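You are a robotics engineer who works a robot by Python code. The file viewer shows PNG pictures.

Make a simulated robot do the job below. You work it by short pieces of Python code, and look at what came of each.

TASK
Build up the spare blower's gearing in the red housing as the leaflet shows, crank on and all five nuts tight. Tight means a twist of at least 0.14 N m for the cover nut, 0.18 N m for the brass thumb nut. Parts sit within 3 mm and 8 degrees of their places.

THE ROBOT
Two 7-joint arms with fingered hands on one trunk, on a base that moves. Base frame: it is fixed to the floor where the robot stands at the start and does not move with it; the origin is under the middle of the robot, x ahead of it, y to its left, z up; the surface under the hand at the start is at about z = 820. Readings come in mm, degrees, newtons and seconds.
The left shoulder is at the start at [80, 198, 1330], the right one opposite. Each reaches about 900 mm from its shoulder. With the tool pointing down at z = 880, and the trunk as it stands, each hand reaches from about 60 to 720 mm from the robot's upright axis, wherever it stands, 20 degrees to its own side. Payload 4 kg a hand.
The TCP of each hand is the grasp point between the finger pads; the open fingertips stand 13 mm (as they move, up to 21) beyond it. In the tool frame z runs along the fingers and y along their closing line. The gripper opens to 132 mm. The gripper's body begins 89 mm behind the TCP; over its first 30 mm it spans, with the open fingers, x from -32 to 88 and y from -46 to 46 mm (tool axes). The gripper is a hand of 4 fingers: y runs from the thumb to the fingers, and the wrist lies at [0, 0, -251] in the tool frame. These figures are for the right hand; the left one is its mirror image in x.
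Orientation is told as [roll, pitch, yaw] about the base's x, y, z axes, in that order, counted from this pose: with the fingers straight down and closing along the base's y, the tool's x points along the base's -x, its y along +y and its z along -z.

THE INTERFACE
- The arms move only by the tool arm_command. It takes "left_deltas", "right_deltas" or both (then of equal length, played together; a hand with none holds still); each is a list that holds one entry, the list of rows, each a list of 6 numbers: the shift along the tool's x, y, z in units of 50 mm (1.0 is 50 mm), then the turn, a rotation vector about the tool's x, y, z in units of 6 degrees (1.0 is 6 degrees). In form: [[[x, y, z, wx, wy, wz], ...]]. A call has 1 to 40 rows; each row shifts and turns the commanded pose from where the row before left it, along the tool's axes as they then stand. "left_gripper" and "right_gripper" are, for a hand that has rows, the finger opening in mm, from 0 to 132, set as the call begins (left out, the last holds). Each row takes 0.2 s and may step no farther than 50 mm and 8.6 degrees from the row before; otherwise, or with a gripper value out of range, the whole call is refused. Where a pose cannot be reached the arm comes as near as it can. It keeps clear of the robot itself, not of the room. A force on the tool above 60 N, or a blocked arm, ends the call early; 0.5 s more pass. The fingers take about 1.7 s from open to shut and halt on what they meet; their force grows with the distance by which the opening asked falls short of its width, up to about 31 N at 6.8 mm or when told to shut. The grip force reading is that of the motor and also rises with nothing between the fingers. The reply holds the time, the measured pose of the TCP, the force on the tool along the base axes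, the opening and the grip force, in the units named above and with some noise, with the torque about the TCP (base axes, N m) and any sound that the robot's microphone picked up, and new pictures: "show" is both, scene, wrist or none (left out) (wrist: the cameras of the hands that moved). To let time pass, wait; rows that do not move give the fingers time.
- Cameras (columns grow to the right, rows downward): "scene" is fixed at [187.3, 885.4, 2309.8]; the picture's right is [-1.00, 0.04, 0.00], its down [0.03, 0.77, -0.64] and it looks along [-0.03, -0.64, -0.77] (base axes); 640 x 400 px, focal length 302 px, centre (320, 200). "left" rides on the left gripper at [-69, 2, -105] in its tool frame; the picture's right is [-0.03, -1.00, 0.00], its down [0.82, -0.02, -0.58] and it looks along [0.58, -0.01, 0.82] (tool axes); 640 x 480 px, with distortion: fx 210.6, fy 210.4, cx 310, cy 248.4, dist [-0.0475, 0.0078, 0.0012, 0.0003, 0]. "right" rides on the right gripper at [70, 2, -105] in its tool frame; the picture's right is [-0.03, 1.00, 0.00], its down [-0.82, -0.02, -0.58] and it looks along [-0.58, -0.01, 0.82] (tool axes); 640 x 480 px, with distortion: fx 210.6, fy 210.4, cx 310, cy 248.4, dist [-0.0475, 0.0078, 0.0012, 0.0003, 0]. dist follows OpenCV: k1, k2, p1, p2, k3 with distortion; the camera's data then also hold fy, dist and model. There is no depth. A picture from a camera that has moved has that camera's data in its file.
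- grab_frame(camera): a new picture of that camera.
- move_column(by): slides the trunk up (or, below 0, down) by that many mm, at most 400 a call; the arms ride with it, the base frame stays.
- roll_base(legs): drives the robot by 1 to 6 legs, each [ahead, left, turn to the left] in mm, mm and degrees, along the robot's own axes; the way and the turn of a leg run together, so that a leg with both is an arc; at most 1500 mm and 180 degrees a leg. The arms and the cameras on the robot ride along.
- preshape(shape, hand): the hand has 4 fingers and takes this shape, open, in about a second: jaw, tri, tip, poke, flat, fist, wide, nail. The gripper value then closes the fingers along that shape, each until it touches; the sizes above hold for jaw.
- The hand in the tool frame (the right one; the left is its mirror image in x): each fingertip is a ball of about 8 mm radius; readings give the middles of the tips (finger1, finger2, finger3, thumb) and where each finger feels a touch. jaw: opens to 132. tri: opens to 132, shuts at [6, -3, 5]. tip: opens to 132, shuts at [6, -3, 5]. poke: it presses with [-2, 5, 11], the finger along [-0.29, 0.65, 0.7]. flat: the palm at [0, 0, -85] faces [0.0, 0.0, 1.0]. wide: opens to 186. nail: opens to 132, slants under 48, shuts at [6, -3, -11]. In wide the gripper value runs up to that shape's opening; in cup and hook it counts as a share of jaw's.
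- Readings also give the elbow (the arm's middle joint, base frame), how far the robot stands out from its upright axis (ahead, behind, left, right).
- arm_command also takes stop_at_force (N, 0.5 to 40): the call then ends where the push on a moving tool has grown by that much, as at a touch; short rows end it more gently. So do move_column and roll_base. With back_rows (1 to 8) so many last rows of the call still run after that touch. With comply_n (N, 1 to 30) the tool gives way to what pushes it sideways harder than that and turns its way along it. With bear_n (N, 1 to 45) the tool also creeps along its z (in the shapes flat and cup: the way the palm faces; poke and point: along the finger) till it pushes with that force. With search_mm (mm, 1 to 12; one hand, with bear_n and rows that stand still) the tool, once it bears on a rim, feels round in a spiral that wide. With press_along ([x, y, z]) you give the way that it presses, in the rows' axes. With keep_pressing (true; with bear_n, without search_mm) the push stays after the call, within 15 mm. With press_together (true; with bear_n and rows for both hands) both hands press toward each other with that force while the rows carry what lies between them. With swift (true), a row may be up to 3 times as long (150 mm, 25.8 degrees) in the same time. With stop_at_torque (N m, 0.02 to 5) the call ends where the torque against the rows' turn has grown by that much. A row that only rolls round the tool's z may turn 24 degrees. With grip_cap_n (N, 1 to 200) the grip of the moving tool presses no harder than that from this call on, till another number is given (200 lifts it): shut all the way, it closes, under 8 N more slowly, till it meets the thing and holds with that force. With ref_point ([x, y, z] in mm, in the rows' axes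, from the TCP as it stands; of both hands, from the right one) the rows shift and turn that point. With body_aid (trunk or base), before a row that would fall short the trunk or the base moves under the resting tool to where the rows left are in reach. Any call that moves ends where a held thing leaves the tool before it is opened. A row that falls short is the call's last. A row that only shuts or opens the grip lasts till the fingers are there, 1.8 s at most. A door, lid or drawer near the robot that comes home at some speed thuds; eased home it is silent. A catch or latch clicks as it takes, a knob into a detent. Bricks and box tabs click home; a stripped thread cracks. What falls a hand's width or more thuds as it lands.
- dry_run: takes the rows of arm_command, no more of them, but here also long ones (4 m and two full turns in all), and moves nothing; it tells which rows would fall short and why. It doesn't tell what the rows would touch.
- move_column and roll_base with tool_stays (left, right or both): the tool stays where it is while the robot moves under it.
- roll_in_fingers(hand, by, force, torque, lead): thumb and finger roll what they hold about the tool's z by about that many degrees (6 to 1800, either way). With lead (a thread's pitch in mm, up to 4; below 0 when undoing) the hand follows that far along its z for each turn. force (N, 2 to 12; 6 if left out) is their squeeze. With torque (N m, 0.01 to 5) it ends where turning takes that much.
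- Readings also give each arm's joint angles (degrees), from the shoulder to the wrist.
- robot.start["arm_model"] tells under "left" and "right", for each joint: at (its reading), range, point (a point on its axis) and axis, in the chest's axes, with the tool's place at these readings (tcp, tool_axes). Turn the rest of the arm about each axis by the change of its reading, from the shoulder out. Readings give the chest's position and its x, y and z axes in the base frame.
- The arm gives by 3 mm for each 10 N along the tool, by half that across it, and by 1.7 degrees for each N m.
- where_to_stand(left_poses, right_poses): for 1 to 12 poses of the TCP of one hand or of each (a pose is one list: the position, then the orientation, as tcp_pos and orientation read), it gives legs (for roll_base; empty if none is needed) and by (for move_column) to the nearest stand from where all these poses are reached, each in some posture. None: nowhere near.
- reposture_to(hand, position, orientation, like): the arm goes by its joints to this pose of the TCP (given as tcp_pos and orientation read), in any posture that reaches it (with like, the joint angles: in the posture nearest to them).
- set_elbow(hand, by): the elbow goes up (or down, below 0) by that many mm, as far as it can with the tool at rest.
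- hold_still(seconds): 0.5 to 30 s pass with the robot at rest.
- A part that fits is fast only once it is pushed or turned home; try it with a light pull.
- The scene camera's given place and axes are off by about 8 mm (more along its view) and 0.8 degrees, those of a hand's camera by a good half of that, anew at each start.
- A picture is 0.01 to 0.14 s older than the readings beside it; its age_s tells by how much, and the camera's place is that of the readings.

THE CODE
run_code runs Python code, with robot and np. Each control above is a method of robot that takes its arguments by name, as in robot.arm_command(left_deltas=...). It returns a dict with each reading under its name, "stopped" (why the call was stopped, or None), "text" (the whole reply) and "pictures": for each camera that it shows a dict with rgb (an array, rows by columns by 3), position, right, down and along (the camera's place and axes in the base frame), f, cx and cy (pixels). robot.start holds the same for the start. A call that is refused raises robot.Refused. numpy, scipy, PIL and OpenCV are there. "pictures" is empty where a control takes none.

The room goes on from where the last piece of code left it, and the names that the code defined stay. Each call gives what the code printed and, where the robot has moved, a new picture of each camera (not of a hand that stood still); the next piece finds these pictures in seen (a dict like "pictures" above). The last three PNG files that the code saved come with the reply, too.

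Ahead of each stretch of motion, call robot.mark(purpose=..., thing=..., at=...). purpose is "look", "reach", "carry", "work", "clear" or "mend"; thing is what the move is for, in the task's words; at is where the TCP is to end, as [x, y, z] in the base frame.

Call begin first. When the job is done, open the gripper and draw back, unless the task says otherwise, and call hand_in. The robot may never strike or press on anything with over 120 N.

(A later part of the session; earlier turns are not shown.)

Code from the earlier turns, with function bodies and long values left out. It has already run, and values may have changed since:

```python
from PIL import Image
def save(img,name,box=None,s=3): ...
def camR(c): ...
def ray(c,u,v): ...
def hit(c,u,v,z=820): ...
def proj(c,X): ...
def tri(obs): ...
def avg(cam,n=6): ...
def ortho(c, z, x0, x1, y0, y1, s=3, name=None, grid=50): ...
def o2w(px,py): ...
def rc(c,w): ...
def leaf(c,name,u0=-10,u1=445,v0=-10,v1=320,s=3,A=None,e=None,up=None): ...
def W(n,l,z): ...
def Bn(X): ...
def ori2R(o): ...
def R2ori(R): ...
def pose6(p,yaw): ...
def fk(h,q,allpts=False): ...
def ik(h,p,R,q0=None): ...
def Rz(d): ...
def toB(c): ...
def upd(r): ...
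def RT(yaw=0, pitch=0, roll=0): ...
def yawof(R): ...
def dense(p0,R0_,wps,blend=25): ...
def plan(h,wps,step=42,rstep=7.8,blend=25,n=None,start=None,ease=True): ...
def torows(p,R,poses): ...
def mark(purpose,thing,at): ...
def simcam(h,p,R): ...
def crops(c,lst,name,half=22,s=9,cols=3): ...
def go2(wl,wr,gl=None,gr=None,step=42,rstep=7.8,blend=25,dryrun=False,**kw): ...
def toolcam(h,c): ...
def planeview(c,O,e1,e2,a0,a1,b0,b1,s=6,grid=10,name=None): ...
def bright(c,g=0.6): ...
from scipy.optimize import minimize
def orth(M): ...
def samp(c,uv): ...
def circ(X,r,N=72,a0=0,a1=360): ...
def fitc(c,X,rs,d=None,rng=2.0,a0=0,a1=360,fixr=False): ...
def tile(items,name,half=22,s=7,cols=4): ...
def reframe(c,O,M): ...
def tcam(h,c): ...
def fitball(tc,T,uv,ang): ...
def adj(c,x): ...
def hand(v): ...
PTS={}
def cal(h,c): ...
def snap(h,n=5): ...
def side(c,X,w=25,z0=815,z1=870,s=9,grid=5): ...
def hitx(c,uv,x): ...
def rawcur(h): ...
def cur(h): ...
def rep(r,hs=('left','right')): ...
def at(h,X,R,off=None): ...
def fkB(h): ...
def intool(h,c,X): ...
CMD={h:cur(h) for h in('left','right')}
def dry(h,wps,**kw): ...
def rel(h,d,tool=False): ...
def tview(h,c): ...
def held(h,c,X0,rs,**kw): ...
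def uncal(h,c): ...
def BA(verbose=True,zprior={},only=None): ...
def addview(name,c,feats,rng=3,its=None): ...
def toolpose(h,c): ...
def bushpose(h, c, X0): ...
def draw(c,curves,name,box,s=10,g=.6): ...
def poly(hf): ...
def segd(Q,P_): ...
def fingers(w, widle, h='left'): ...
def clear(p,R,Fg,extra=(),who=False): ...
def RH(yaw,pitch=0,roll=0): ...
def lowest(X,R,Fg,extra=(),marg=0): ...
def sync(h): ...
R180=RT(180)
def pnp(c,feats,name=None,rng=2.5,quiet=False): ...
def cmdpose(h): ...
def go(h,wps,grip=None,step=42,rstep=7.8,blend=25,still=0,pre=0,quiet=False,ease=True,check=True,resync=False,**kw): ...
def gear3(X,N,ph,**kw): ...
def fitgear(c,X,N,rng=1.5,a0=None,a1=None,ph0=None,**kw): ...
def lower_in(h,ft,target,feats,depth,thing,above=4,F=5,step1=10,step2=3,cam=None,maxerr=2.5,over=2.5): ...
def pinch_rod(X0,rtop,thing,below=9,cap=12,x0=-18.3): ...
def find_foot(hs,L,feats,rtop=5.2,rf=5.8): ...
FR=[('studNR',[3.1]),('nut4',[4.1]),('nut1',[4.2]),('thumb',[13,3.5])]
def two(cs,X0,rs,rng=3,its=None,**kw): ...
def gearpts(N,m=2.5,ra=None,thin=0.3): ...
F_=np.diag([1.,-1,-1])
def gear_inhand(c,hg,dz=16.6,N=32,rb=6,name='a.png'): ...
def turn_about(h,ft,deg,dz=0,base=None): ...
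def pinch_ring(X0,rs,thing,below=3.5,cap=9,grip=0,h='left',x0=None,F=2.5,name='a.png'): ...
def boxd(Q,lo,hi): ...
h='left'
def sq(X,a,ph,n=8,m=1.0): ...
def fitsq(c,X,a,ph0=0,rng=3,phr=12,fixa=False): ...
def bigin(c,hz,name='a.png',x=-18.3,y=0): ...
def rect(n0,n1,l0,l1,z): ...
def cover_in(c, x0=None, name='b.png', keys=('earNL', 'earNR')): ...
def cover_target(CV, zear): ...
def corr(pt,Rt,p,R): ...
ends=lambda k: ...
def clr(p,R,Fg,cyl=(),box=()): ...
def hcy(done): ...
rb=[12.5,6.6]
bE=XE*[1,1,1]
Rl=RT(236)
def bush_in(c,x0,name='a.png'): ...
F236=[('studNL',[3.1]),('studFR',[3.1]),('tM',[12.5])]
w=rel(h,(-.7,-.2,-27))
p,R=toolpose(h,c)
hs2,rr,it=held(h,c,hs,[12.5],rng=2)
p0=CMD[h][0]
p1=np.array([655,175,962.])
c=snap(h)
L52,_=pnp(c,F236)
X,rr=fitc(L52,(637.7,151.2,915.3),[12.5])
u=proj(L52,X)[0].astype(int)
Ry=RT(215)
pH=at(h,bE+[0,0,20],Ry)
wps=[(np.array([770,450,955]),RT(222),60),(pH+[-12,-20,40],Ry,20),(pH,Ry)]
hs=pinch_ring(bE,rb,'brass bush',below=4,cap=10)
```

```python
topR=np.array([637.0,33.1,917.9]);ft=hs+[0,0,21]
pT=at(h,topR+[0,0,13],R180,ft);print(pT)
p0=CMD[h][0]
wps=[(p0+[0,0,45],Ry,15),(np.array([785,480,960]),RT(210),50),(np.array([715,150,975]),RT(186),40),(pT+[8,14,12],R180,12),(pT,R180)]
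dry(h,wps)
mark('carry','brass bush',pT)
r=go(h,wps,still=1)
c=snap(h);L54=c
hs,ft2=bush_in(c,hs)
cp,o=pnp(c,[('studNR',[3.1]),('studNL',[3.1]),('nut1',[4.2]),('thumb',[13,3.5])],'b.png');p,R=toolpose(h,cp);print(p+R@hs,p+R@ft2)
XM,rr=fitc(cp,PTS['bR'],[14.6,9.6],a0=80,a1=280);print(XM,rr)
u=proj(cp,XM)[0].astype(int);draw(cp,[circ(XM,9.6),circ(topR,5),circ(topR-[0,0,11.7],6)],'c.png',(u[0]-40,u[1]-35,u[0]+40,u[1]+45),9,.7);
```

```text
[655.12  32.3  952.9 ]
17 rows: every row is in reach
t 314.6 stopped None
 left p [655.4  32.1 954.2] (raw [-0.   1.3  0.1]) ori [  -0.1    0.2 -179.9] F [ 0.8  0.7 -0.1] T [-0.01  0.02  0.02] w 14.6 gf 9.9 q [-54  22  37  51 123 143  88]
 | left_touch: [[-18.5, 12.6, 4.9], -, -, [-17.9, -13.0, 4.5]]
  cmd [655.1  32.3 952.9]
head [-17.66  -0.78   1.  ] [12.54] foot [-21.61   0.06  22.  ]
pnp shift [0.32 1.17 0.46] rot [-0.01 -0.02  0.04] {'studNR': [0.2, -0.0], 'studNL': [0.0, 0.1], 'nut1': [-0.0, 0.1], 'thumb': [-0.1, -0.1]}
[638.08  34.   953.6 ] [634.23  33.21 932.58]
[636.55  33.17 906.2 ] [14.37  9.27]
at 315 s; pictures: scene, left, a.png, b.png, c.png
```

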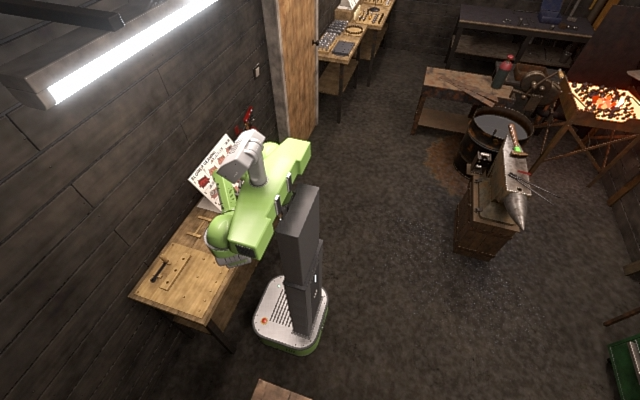

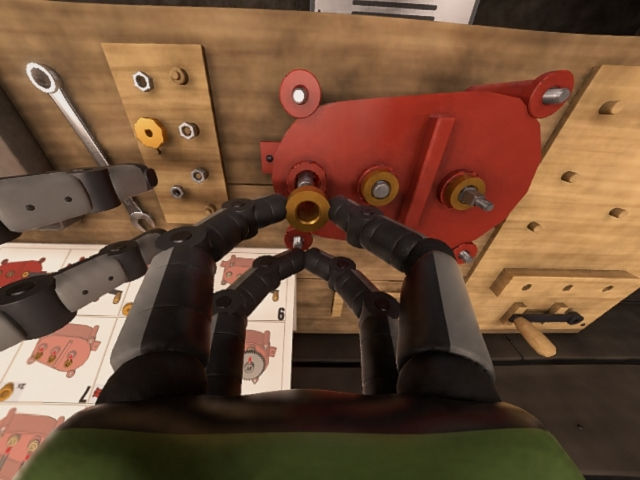

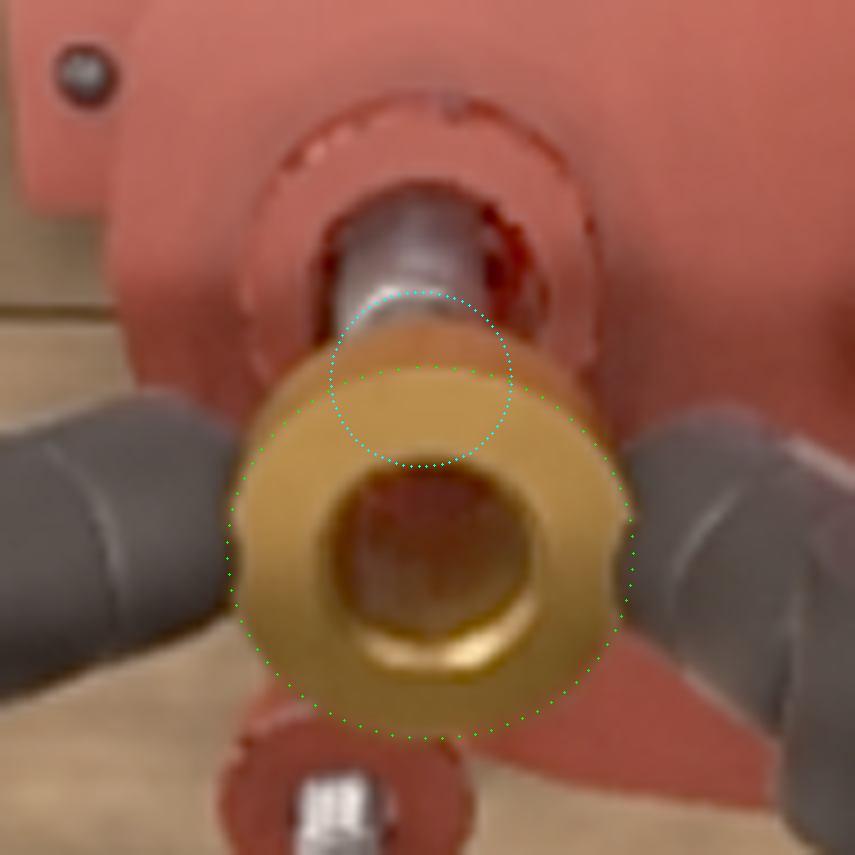

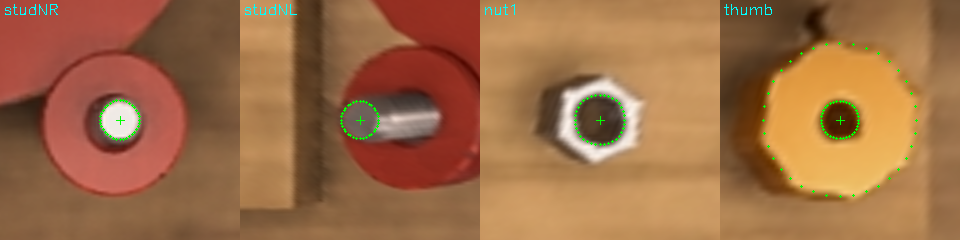

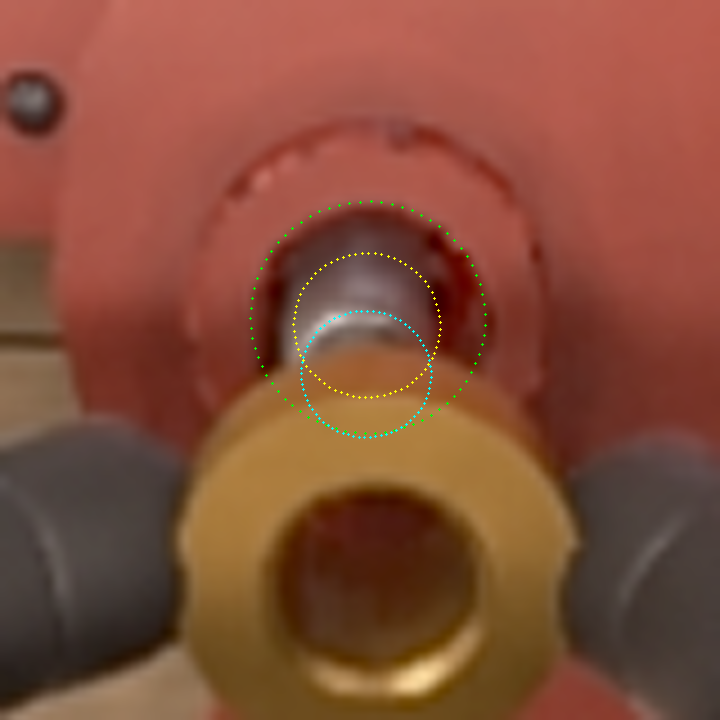

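```python
ft=hs+[0,0,21];F180=[('studNR',[3.1]),('studNL',[3.1]),('nut1',[4.2]),('thumb',[13,3.5])]
r,c=lower_in(h,ft,(637.2,32.5,917.9),F180,3,'brass bush',above=3,F=3,cam=cp,step1=6,step2=2.5,over=1)
p,R=toolpose(h,c);hs2,rr,it=held(h,c,hs,[12.5],rng=2);print(hs2,rr)
draw(c,[circ(PTS['bR'],9.6),circ(p+R@hs,12.5),circ(p+R@ft,6.3)],'a.png',(250,140,370,260),7,.6);
```

```text
t 315.6 stopped None
 left p [654.7  31.  941.8] (raw [-0.   0.6  0.2]) ori [  -0.2    0.3 -179.9] F [ 0.1  1.  -0.7] T [-0.02 -0.01  0.  ] w 14.6 gf 9.7 q [-54  23  34  52 126 140  90]
 | left_touch: [[-18.4, 11.8, 5.8], -, -, [-18.8, -13.0, 5.1]]
  cmd [654.1  30.7 941.2]
pnp shift [0.23 0.13 0.56] rot [-0.01 -0.08 -0.02] {'studNR': [0.2, -0.0], 'studNL': [-0.0, 0.0], 'nut1': [-0.1, 0.0], 'thumb': [-0.1, 0.0]}
foot [637.38  31.79 920.32] err [-0.18  0.71 -2.42]
t 316.6 stopped None
 left p [655.6  31.9 935.3] (raw [ 1.   0.1 -1.3]) ori [  -0.2    0.2 -179.8] F [-1.3  0.4  0.4] T [ 0.01 -0.01  0.  ] w 14.6 gf 9.8 q [-54  23  33  53 126 139  91]
 | left_touch: [[-18.9, 11.4, 4.5], -, -, [-18.4, -13.3, 5.1]]
  cmd [654.   31.5 934.8]
pnp shift [-0.25  0.32 -0.04] rot [ 0.02 -0.07  0.03] {'studNR': [0.2, 0.0], 'studNL': [-0.0, 0.0], 'nut1': [-0.0, 0.0], 'thumb': [-0.1, -0.1]}
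foot now [637.73  32.85 913.21] depth 4.7
[-17.61  -0.78   1.  ] [12.61]
at 317 s; pictures: scene, left, a.png
```

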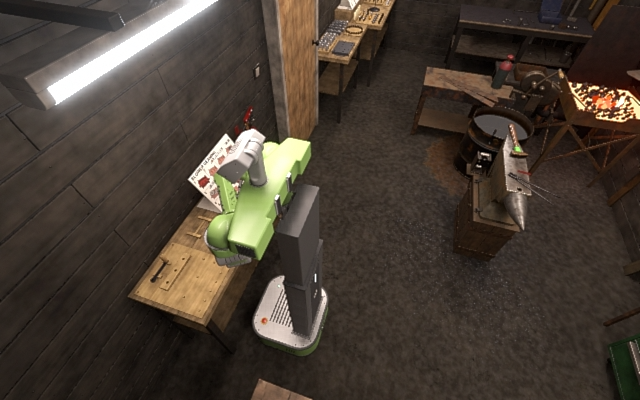

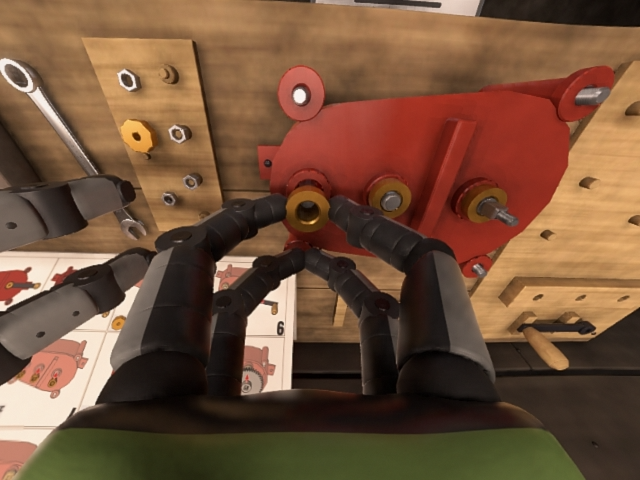

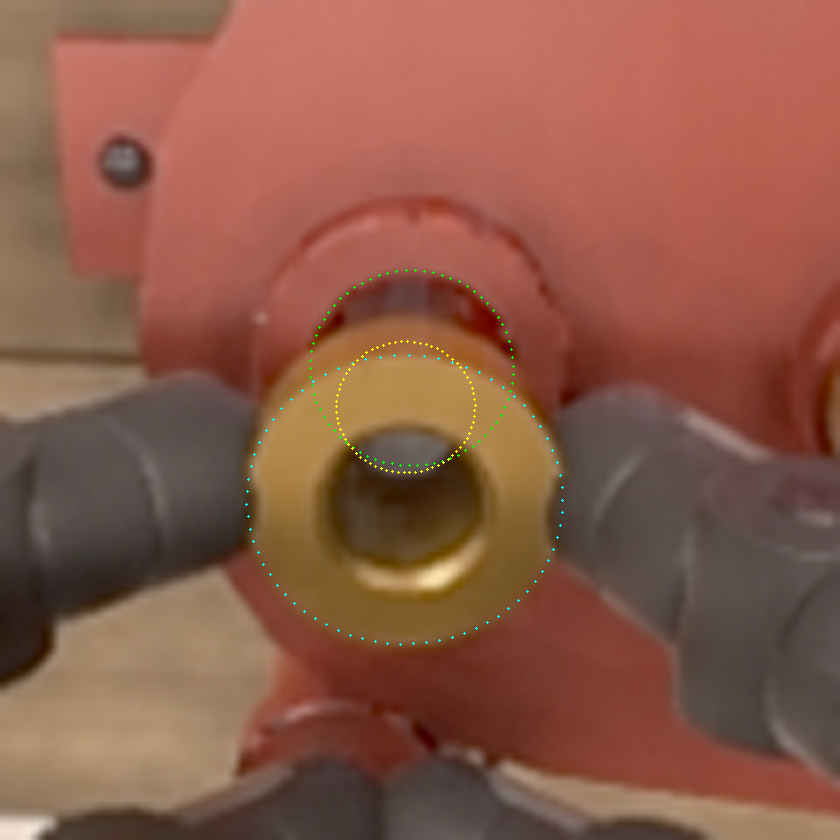

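```python
w=rel(h,(-1.0,.4,-16.5));mark('work','brass bush',w[0])
r=go(h,[rel(h,(-1.0,.4,-4)),w],step=3.5,blend=.5,stop_at_force=3,ease=False)
c,o=pnp(snap(h),F180);L55=c;p,R=toolpose(h,c);hs2,rr,it=held(h,c,hs,[12.5],rng=2);print(hs2,rr,p+R@hs2)
draw(c,[circ(PTS['bR'],14.7),circ(p+R@hs2,12.5)],'a.png',(250,140,370,260),7,.6);
```

```text
t 318.0 stopped None
 left p [654.7  32.  917.9] (raw [-0.3 -0.   1.7]) ori [  -0.2    0.2 -179.9] F [ 0.2  0.6 -1. ] T [ 0.    0.02 -0.03] w 14.5 gf 10.0 q [-54  23  30  53 129 136  93]
 | left_touch: [[-19.2, 11.1, 5.2], -, -, [-18.1, -12.4, 5.0]]
  cmd [653.   31.9 918.3]
pnp shift [-0.44  0.25  1.44] rot [ 0.02 -0.09  0.  ] {'studNR': [0.3, 0.1], 'nut1': [-0.1, -0.0], 'thumb': [-0.1, -0.0]}
[-17.64  -1.08   1.  ] [12.76] [636.54  33.1  918.31]
at 318 s; pictures: scene, left, a.png
```

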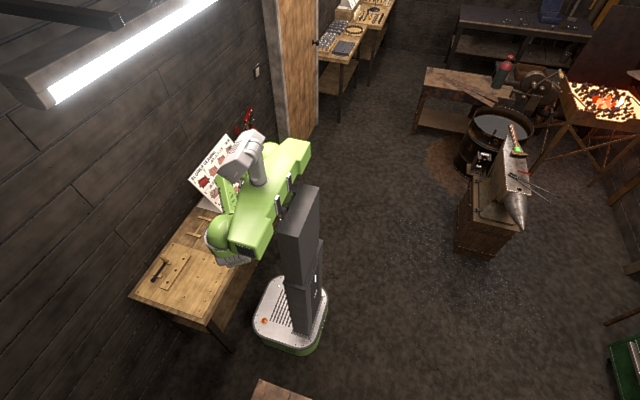

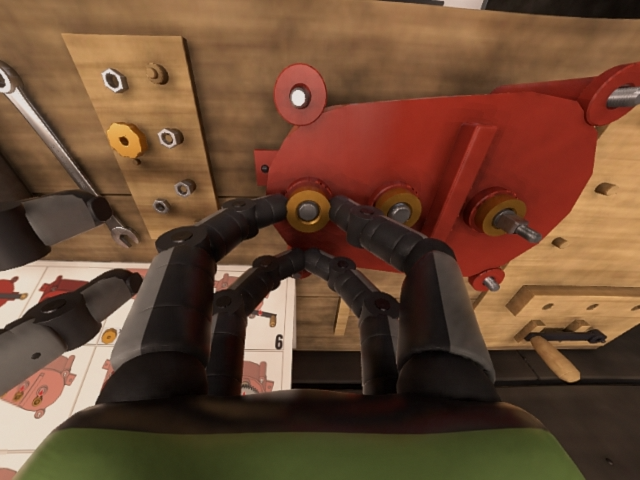

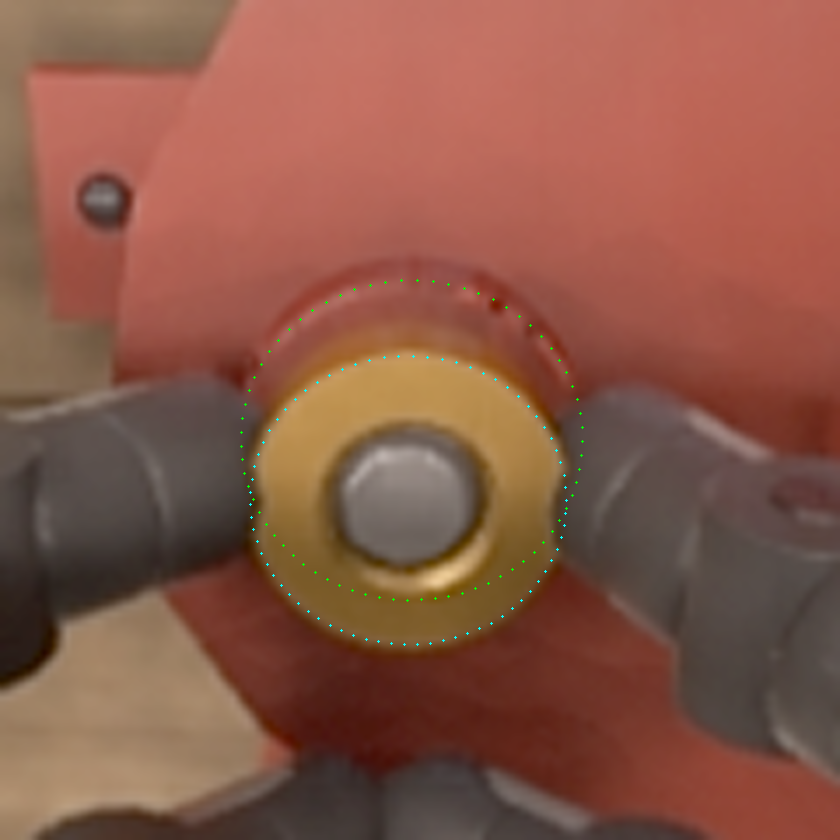

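```python
R17,_=pnp(snap('right'),FR[1:])
save(bright(R17,.8)['rgb'],'a.png',(290,40,410,235),6)
save(bright(L55,.8)['rgb'],'b.png',(80,40,220,235),6)
```

```text
pnp shift [ 1.05 -0.14  0.14] rot [-0.06 -0.01  0.  ] {'nut4': [-0.0, -0.0], 'nut1': [0.0, 0.1], 'thumb': [0.0, 0.0]}
at 318 s; pictures: a.png, b.png
```

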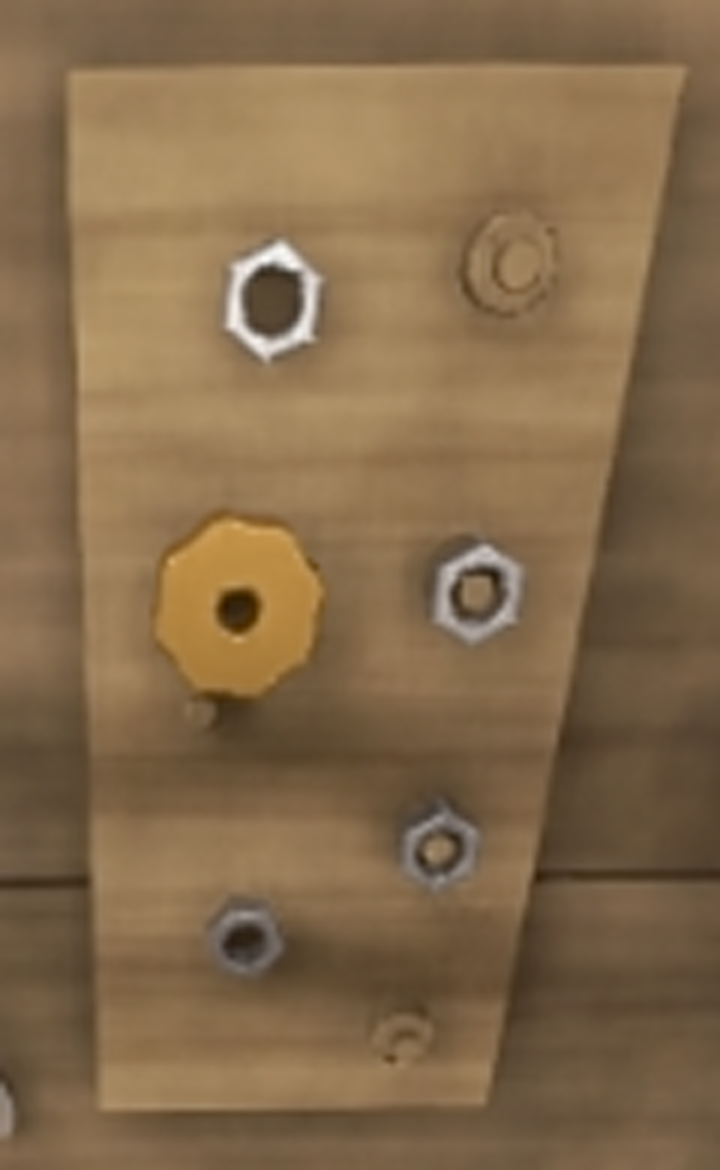

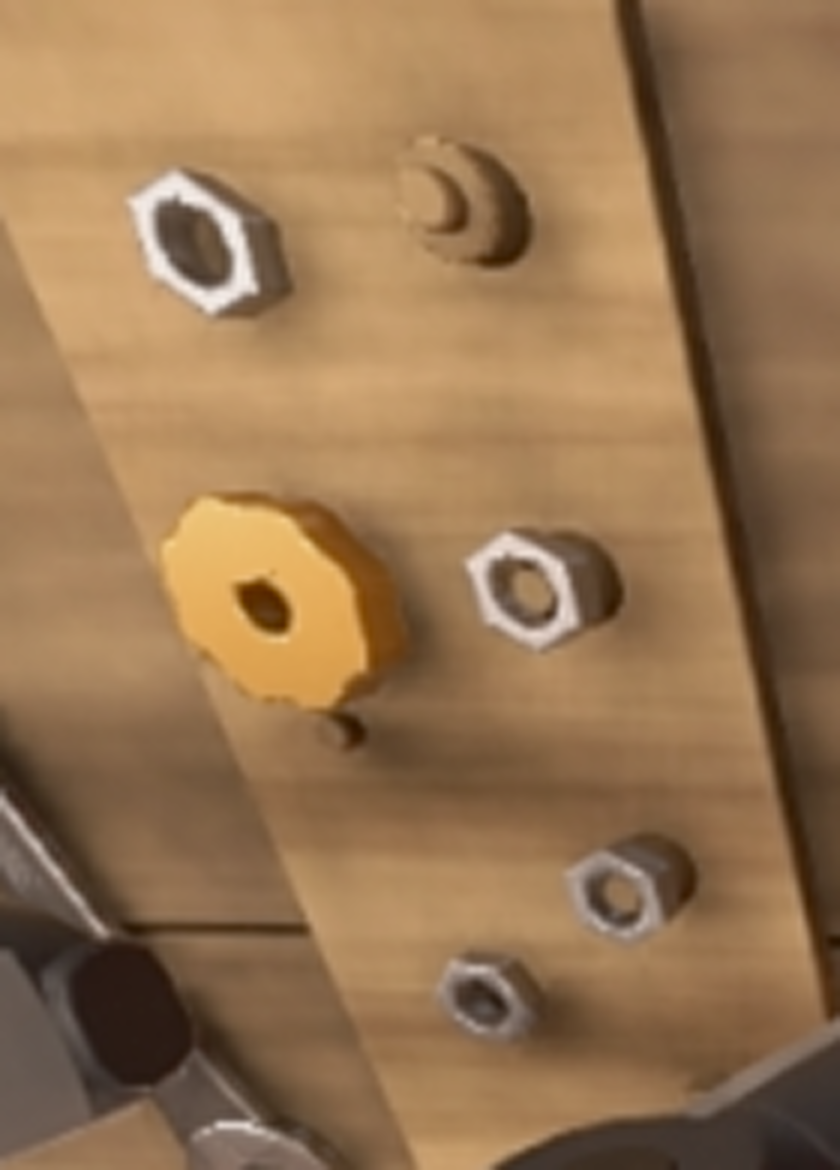

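```python
def hexp(X,a,ph,n=5,m=.8):
    P_=[];N_=[];s=a*np.tan(np.pi/6)
    for k in range(6):
        M=Rz(ph+60*k)
        for t in np.linspace(-s+m,s-m,n): P_.append(M@[a,t,0]);N_.append(M@[1,0,0])
    return np.array(P_)+X,np.array(N_)
def fithex(c,X,a=6.5,rb=4.1,rng=2,ph0=None,fix=False,mask=None):
    # ph: direction of a flat's normal
    X=np.array(X,float);d=min(.8,0.7/np.linalg.norm(proj(c,X)[0]-proj(c,X+[.7,.7,0])[0]))
    def sc(x):
        Y=X+[x[0],x[1],0];q,nn=hexp(Y,a+(0 if fix else x[3]),x[2])
        if mask is not None: k=mask(q-Y);q=q[k];nn=nn[k]
        s=np.mean(np.linalg.norm(samp(c,proj(c,q+d*nn))-samp(c,proj(c,q-d*nn)),axis=1)**.7)
        if rb: s+=np.mean(np.linalg.norm(samp(c,proj(c,circ(Y,rb+d,36)))-samp(c,proj(c,circ(Y,rb-d,36))),axis=1)**.7)
        return -s+.1*x[3]**2
    g=np.arange(-rng,rng+.01,.7);phs=np.arange(0,60,7.5) if ph0 is None else ph0+np.array([-6,0,6])
    x0=np.array(min(([u,v,ph,0] for u in g for v in g for ph in phs),key=lambda x:sc(np.array(x,float))),float)
    r=minimize(sc,x0,method='Nelder-Mead',options=dict(initial_simplex=np.vstack([x0,x0+np.diag([.4,.4,4,.3])]),xatol=.02,fatol=1e-4))
    return X+[r.x[0],r.x[1],0],r.x[2]%60,a+(0 if fix else r.x[3])
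n2=tri([(R17,290+478/6-.4,40+593/6-.4),(L55,80+524/6-.4,40+590/6-.4)]);n3=tri([(R17,290+440/6-.4,40+849/6-.4),(L55,80+613/6-.4,40+893/6-.4)])
print(n2,n3);NUT={};ims=[]
for k,X0 in (('nut1',PTS['nut1']),('nut2',n2[0]),('nut3',n3[0]),('nut4',PTS['nut4'])):
    obs=[];ph_=[]
    for cc in (R17,L55):
        X,ph,a=fithex(cc,X0);obs.append((cc,*proj(cc,X)[0]));ph_.append(ph);print(k,X,round(ph,1),round(a,2))
        u=proj(cc,X)[0].astype(int);ims.append(draw(cc,[hexp(X,a,ph)[0],circ(X,4.1,24)],None,(u[0]-16,u[1]-16,u[0]+16,u[1]+16),9,.8))
    NUT[k]=(tri(obs)[0],ph_[0]);print('  ->',NUT[k])
Image.fromarray(np.vstack([np.hstack(ims[0::2]),np.hstack(ims[1::2])])).save('a.png')
print('peg pins',tri([(R17,290+520/6-.4,40+265/6-.4),(L55,80+422/6-.4,40+198/6-.4)]),hit(R17,290+403/6,40+1035/6,836),tri([(R17,290+202/6-.4,40+714/6-.4),(L55,80+335/6-.4,40+730/6-.4)]))
print('board corner',tri([(R17,290+685/6-.4,40+66/6-.4),(L55,183,37)]))
```

```text
(array([610.64, -79.21, 842.21]), [array([-0.,  0.]), array([-0. , -0.1])]) (array([652.1 , -79.61, 842.26]), [array([-0. , -0.1]), array([-0. ,  0.1])])
nut1 [ 573.07 -112.22  834.63] 21.1 6.19
nut1 [ 573.11 -112.1   834.63] 21.4 6.35
  -> (array([ 573.08, -112.22,  834.47]), np.float64(21.06186008745702))
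nut2 [610.71 -79.29 842.21] 28.2 6.39
nut2 [610.84 -79.2  842.21] 29.6 6.33
  -> (array([610.79, -79.28, 842.07]), np.float64(28.240583934878458))
nut3 [652.5  -79.66 842.26] 32.1 6.37
nut3 [652.71 -79.52 842.26] 24.9 6.44
  -> (array([652.68, -79.63, 842.05]), np.float64(32.07608144198181))
nut4 [ 673.63 -112.45  834.39] 53.6 6.57
nut4 [ 673.51 -112.35  834.39] 54.6 6.53
  -> (array([ 673.6 , -112.46,  834.29]), np.float64(53.56191495208343))
peg pins (array([569.08, -78.99, 839.89]), [array([-0., -0.]), array([-0., -0.])]) [694.18 -79.62 836.  ] (array([ 631.54, -121.1 ,  831.32]), [array([ 0. , -0.3]), array([0. , 0.3])])
board corner (array([547.53, -56.62, 825.87]), [array([-0.1,  0.3]), array([-0.1, -0.3])])
at 318 s; pictures: a.png
```

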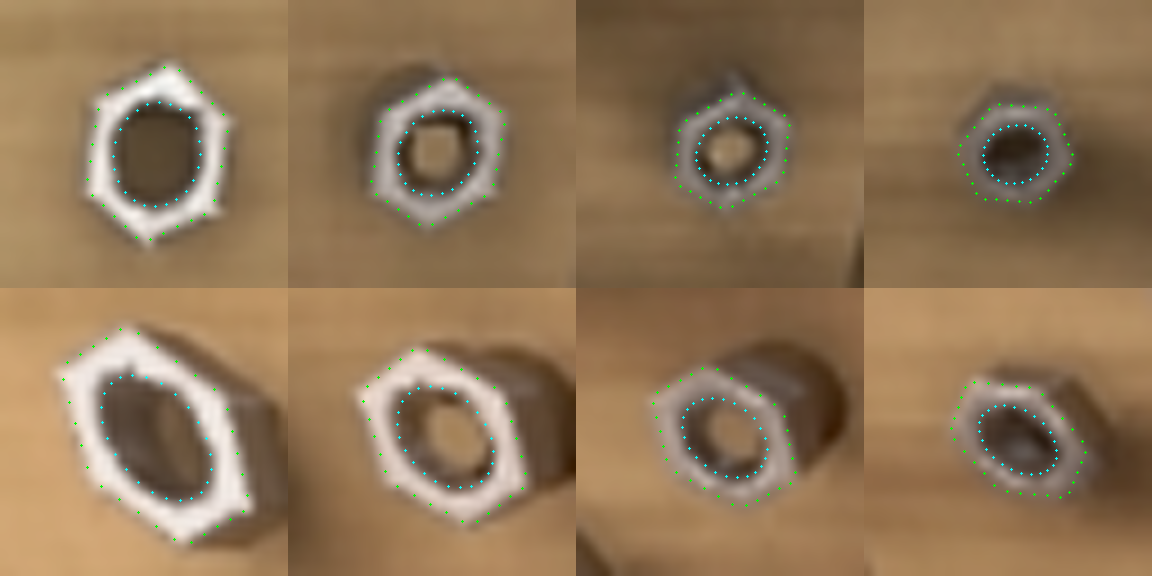

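```python
p0=CMD[h][0];p1=np.array([655,40,962.]);mark('clear','brass bush',p1)
r=go(h,[(p0+[0,0,25],R180,8),(p1,R180)],grip=32,pre=2,quiet=True)
L56,_=pnp(snap(h),F180)
X,rr=fitc(L56,(636.7,33.2,915.3),[12.5]);print(X,rr)
pO=np.array([625,240,968.]);wps=[(np.array([650,130,975]),RT(150),40),(pO,RT(112))]
dry(h,wps);mark('clear','brass bush',pO)
r=go(h,wps,grip=132,still=1)
L57=snap(h);R18,_=pnp(snap('right'),FR)
print(two([L56,R18],(636.7,33.2,915.3),[12.5]))
save(bright(R18,.8)['rgb'],'c.png',(440,60,640,280),5)
```

```text
pnp shift [0.3  0.17 0.4 ] rot [-0.   -0.08  0.04] {'studNR': [0.1, 0.0], 'studNL': [-0.0, 0.1], 'nut1': [0.0, 0.0], 'thumb': [-0.2, -0.1]}
[636.82  32.97 915.3 ] [12.61]
10 rows: every row is in reach
t 323.0 stopped None
 left p [626.5 241.6 969.2] (raw [-0.8 -0.2 -0.3]) ori [ -0.    0.2 112. ] F [-0.2 -0.2 -0.6] T [0.02 0.01 0.  ] w 131.0 gf 0.1 q [-38 -35  88  59 121 147   0]
  cmd [625. 240. 968.]
pnp shift [ 1.24 -0.2   0.19] rot [-0.03 -0.04  0.04] {'studNR': [0.0, 0.1], 'nut4': [0.0, -0.0], 'nut1': [-0.1, 0.0], 'thumb': [0.0, -0.0]}
(array([636.8 ,  32.98, 915.34]), [array([ 0., -0.]), array([-0., -0.])])
at 323 s; pictures: scene, left, c.png
```

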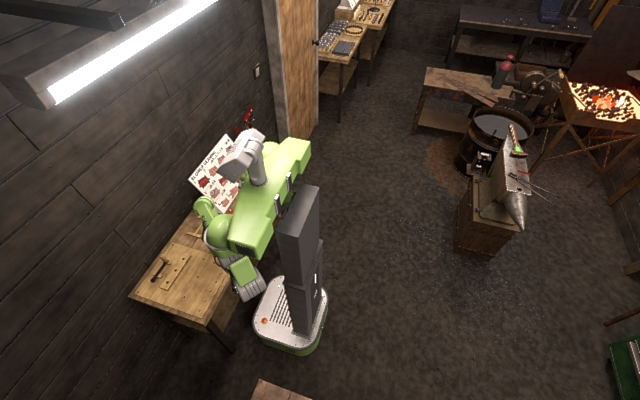

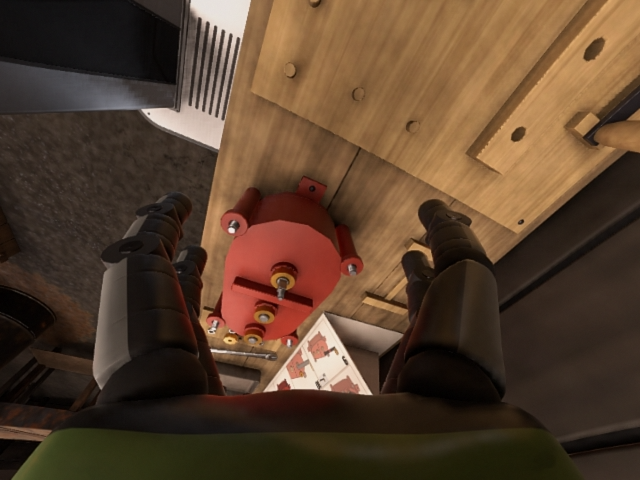

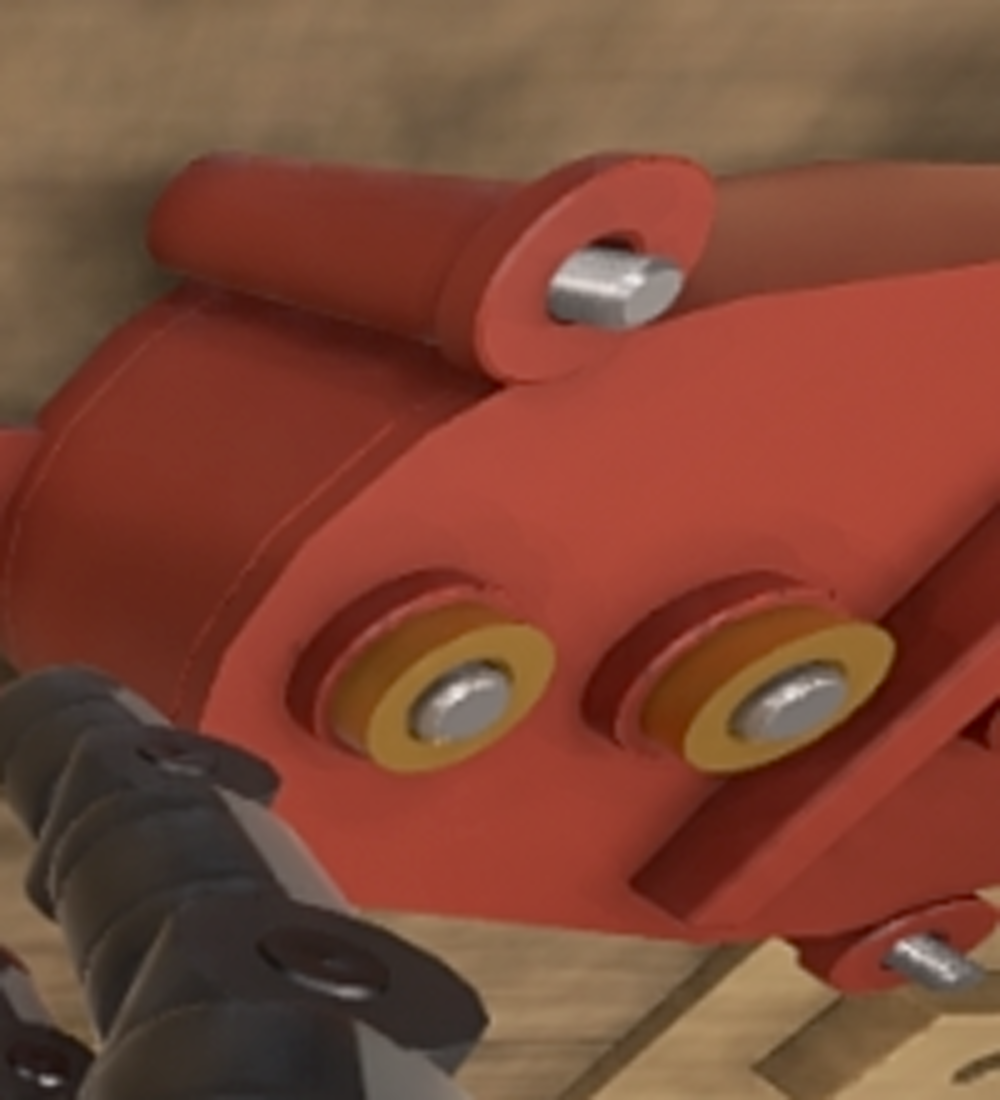

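```python
h='right';sync(h)
n3=NUT['nut3'][0];Ry=RT(59)
pH=at(h,n3+[0,0,42],Ry,(18,0,-5));mark('reach','cover nut',pH);print(pH)
r=upd(robot.preshape(shape='nail',hand='right'));print(r['text'])
wps=[(pH+[-6,-14,30],RT(45),20),(pH,Ry)]
dry(h,wps)
```

```text
[661.95 -64.2  879.05]
t: 323.9
left_tcp_pos: [670.3, 15.3, 968.9]
left_orientation: [0.0, 0.2, 92.3]
left_wrist_force: [-0.4, 0.3, 0.4]
left_ft_torque: [0.03, -0.02, 0.03]
left_width: 131.0
left_finger_force: 0.0
left_shape: tri
left_fingertips: [[-18.5, 73.9, 4.7], [18.4, 74.0, 4.9], [17.8, -74.4, 5.4], [-17.2, -73.1, 4.8]]
left_joint angles: [-37.7, -35.3, 88.4, 59.3, 120.9, 146.8, 0.5]
left_elbow: [509.3, 266.6, 1137.8]
right_tcp_pos: [557.2, -338.8, 960.0]
right_orientation: [0.0, -5.2, -19.8]
right_wrist_force: [0.6, 0.2, -0.1]
right_ft_torque: [-0.02, 0.03, 0.05]
right_width: 131.9
right_finger_force: 0.1
right_shape: nail
right_fingertips: [[18.3, 74.2, 5.4], [-17.6, 74.2, 4.5], [-18.1, -74.3, 5.1], [17.8, -74.2, 4.5]]
right_joint angles: [35.6, -31.8, 70.9, 79.3, 120.4, 151.3, -6.9]
right_elbow: [367.1, -94.5, 1098.6]
trunk travel left (down, up): [-753.0, 87.0]
robot x, y, heading: [332.7, 155.0, -19.4]
stands out: [449.0, 275.0, 338.0, 474.0]
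chest position: [337.5, 153.8, 1347.9]
chest axes: [[0.942, -0.3356, -0.0011], [0.3356, 0.942, 0.0007], [0.0008, -0.0011, 1.0]]
9 rows: every row is in reach
at 324 s; pictures: scene
```

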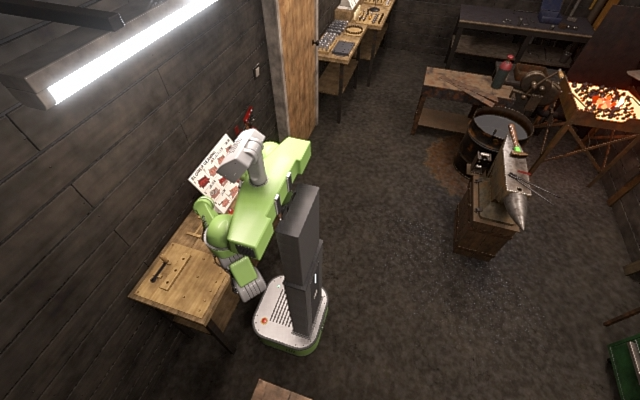

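```python
r=go(h,wps,grip=24,still=2);print(r['right_fingertips'])
c=snap(h);R19=c
X,ph,a=fithex(c,n3,rng=3);print(X,ph,a,intool(h,c,X))
tips=np.array(r['right_fingertips']);t=tview(h,c)
def ball(t,X,r=8):
    v=X-t['position'];v/=np.linalg.norm(v);e1=np.cross(v,[0,1,0.01]);e1/=np.linalg.norm(e1);e2=np.cross(v,e1);th=np.linspace(0,2*np.pi,40)
    return X+r*(np.outer(np.cos(th),e1)+np.outer(np.sin(th),e2))
draw(t,[ball(t,q) for q in tips],'a.png',(200,130,420,310),5,.6);
```

```text
t 326.5 stopped None
 right p [662.6 -64.5 879.3] (raw [-0.1  0.7  0.7]) ori [ 0.   0.1 59. ] F [ 1.  -0.6  1.3] T [-0.02  0.02  0.  ] w 23.3 gf 0.1 q [ 22 -31  65  72 130 134 -40]
 | left_mean force: [-0.09, -0.2, 0.38]
 | right_mean force: [0.18, 0.09, 0.27]
  cmd [661.9 -64.2 879. ]
[[18.7, 18.0, -11.7], [-17.3, 18.0, -11.7], [-18.1, -18.0, -10.8], [17.8, -20.3, -11.1]]
[652.58 -80.18 842.05] 29.657556688035953 6.311166040030258 [18.59  0.55 37.27]
at 326 s; pictures: scene, right, a.png
```

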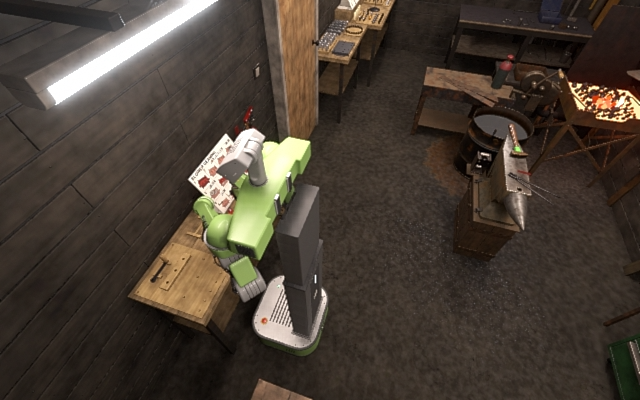

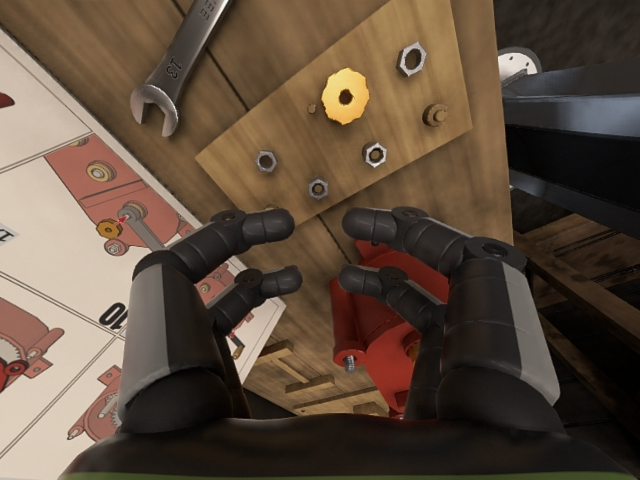

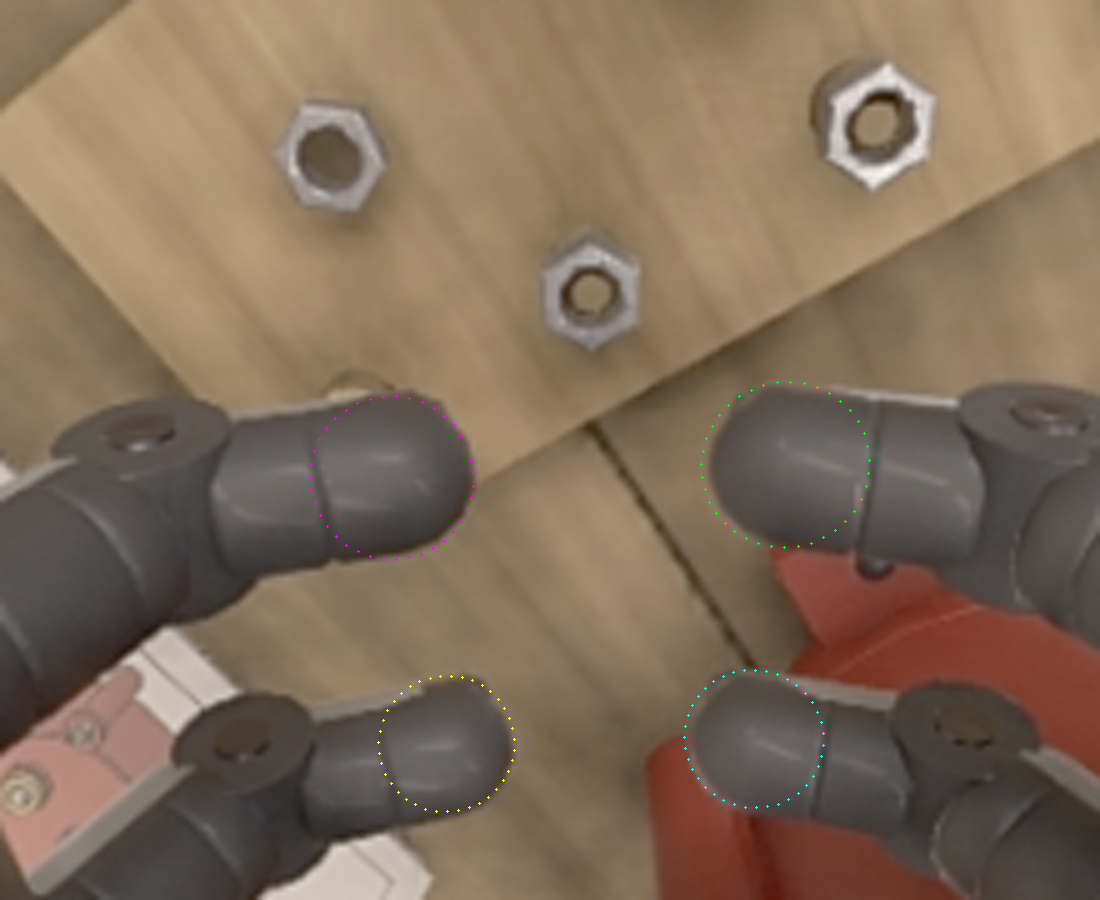

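```python
PN=np.array([18.1,-0.8,-11.4])
def nut_in(c,x0,name='a.png',ph0=None,**kw):
    cc=reframe(tview(h,c),np.zeros(3),F_);X,ph,a=fithex(cc,F_@np.array(x0,float),ph0=ph0,**kw);print('nut in hand',(F_@X).round(2),'flats',round(ph,1),'a',round(a,2))
    if name:
        u=proj(cc,X)[0].astype(int);draw(cc,[hexp(X,a,ph)[0],circ(X,4.1,24)],name,(u[0]-50,u[1]-40,u[0]+50,u[1]+40),9,.7)
    return F_@X,ph
tt=intool(h,c,X);d=tt-(PN-[0,0,3]);w=rel(h,d,True);mark('reach','cover nut',w[0]);print(d,w[0])
r=go(h,[rel(h,(d[0],d[1],d[2]*.5),True),w],step=6,blend=3,stop_at_force=2.5)
c=snap(h);hn,ph=nut_in(c,PN-[0,0,3]);print(r['right_fingertips'])
```

```text
[ 0.49  1.35 51.67] [660.54 -63.93 827.37]
t 329.4 stopped None
 right p [661.9 -63.6 829. ] (raw [-1.5 -0.3 -1.8]) ori [ 0.1  0.1 59.2] F [0.  0.2 0.3] T [-0.02 -0.02 -0.02] w 22.4 gf 0.0 q [ 22 -28  55  72 137 123 -34]
  cmd [660.5 -63.9 827.4]
nut in hand [ 17.39  -0.76 -14.4 ] flats 31.2 a 6.53
[[18.5, 19.6, -10.7], [-17.6, 19.2, -11.6], [-18.1, -19.7, -10.2], [17.8, -20.3, -11.1]]
at 329 s; pictures: scene, right, a.png
```

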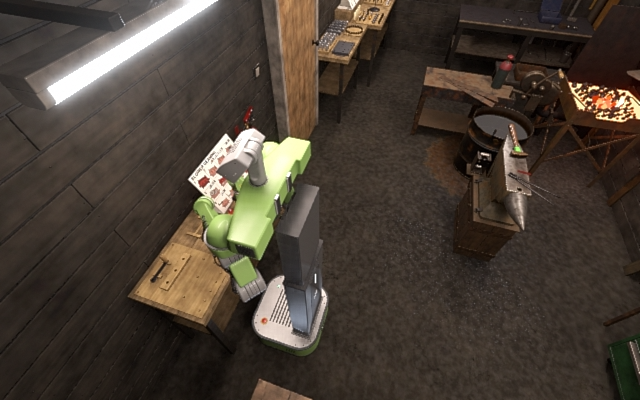

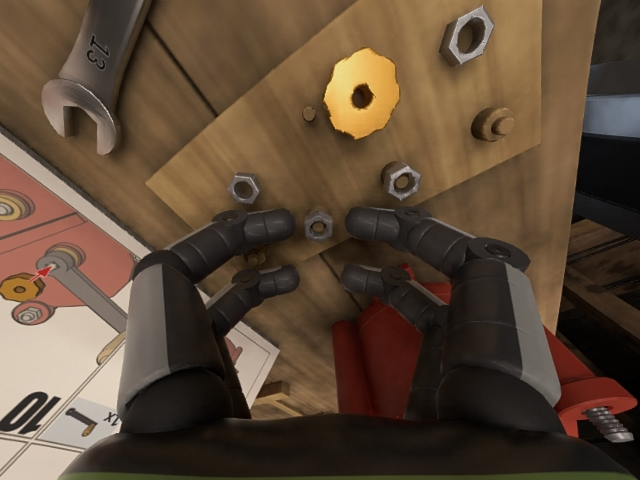

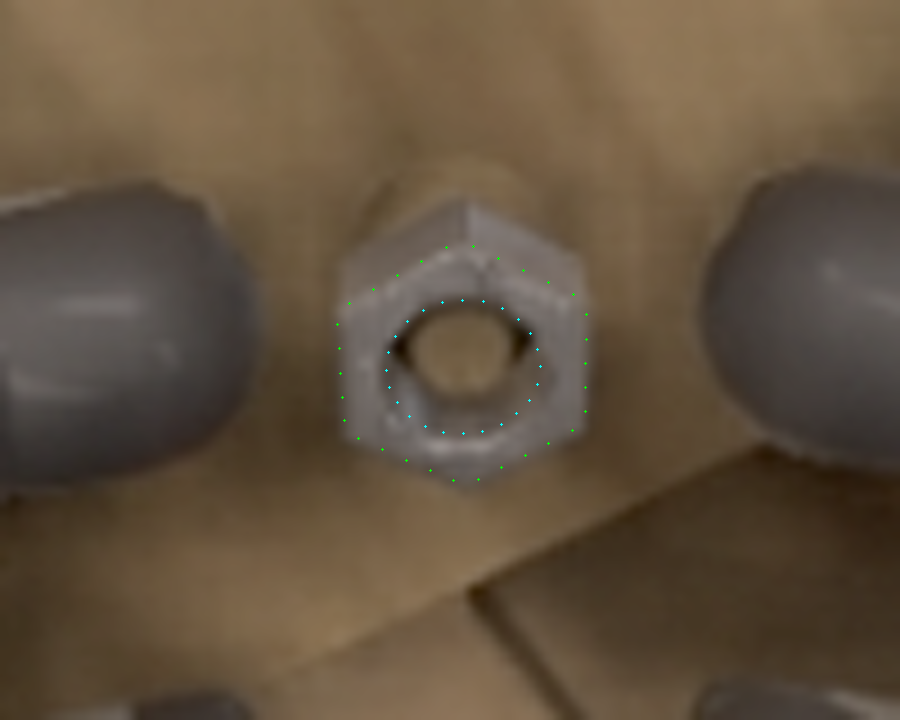

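```python
r=go(h,[rel(h,(-.9,-.2,.3),True)],grip=0,still=5,grip_cap_n=6);print(r['right_fingertips'])
c=snap(h);hn,ph=nut_in(c,PN-[0,0,3],None)
w=rel(h,(0,0,20));mark('carry','cover nut',w[0])
r=go(h,[w],step=8)
c=snap(h);hn,ph=nut_in(c,PN-[0,0,3]);print(r['right_fingertips'])
```

```text
t 331.4 stopped None
 right p [660.6 -63.8 828.2] (raw [1.2 0.3 0.2]) ori [ 0.1  0.1 59.1] F [-0.4 -0.1  0.4] T [-0.03 -0.03  0.  ] w 3.7 gf 6.0 q [ 22 -28  55  72 137 123 -33]
 | left_mean force: [0.04, -0.24, -0.02]
 | right_mean force: [-0.04, -0.02, 0.28]
 | right_touch: [[17.5, 6.1, -11.4], -, -, [17.7, -7.5, -11.5]]
  cmd [661.2 -63.3 827.1]
[[18.4, 12.3, -12.7], [-18.5, 6.3, -11.1], [-18.0, -6.3, -10.6], [18.7, -12.6, -10.8]]
nut in hand [ 17.58  -0.29 -14.4 ] flats 29.7 a 6.61
t 332.5 stopped None
 right p [661.1 -64.6 848.6] (raw [ 0.1  0.9 -1.6]) ori [-0.   0.  59.1] F [0.3 1.2 0.2] T [-0.   -0.05  0.  ] w 3.6 gf 5.7 q [ 22 -29  59  72 134 127 -36]
 | right_touch: [[18.1, 5.2, -10.5], -, -, [17.5, -6.9, -11.0]]
  cmd [661.2 -63.3 847.1]
nut in hand [ 17.48  -0.34 -14.4 ] flats 31.8 a 6.66
[[18.4, 12.3, -12.7], [-18.5, 6.3, -11.1], [-18.0, -6.3, -10.6], [18.7, -12.6, -10.8]]
at 333 s; pictures: scene, right, a.png
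```

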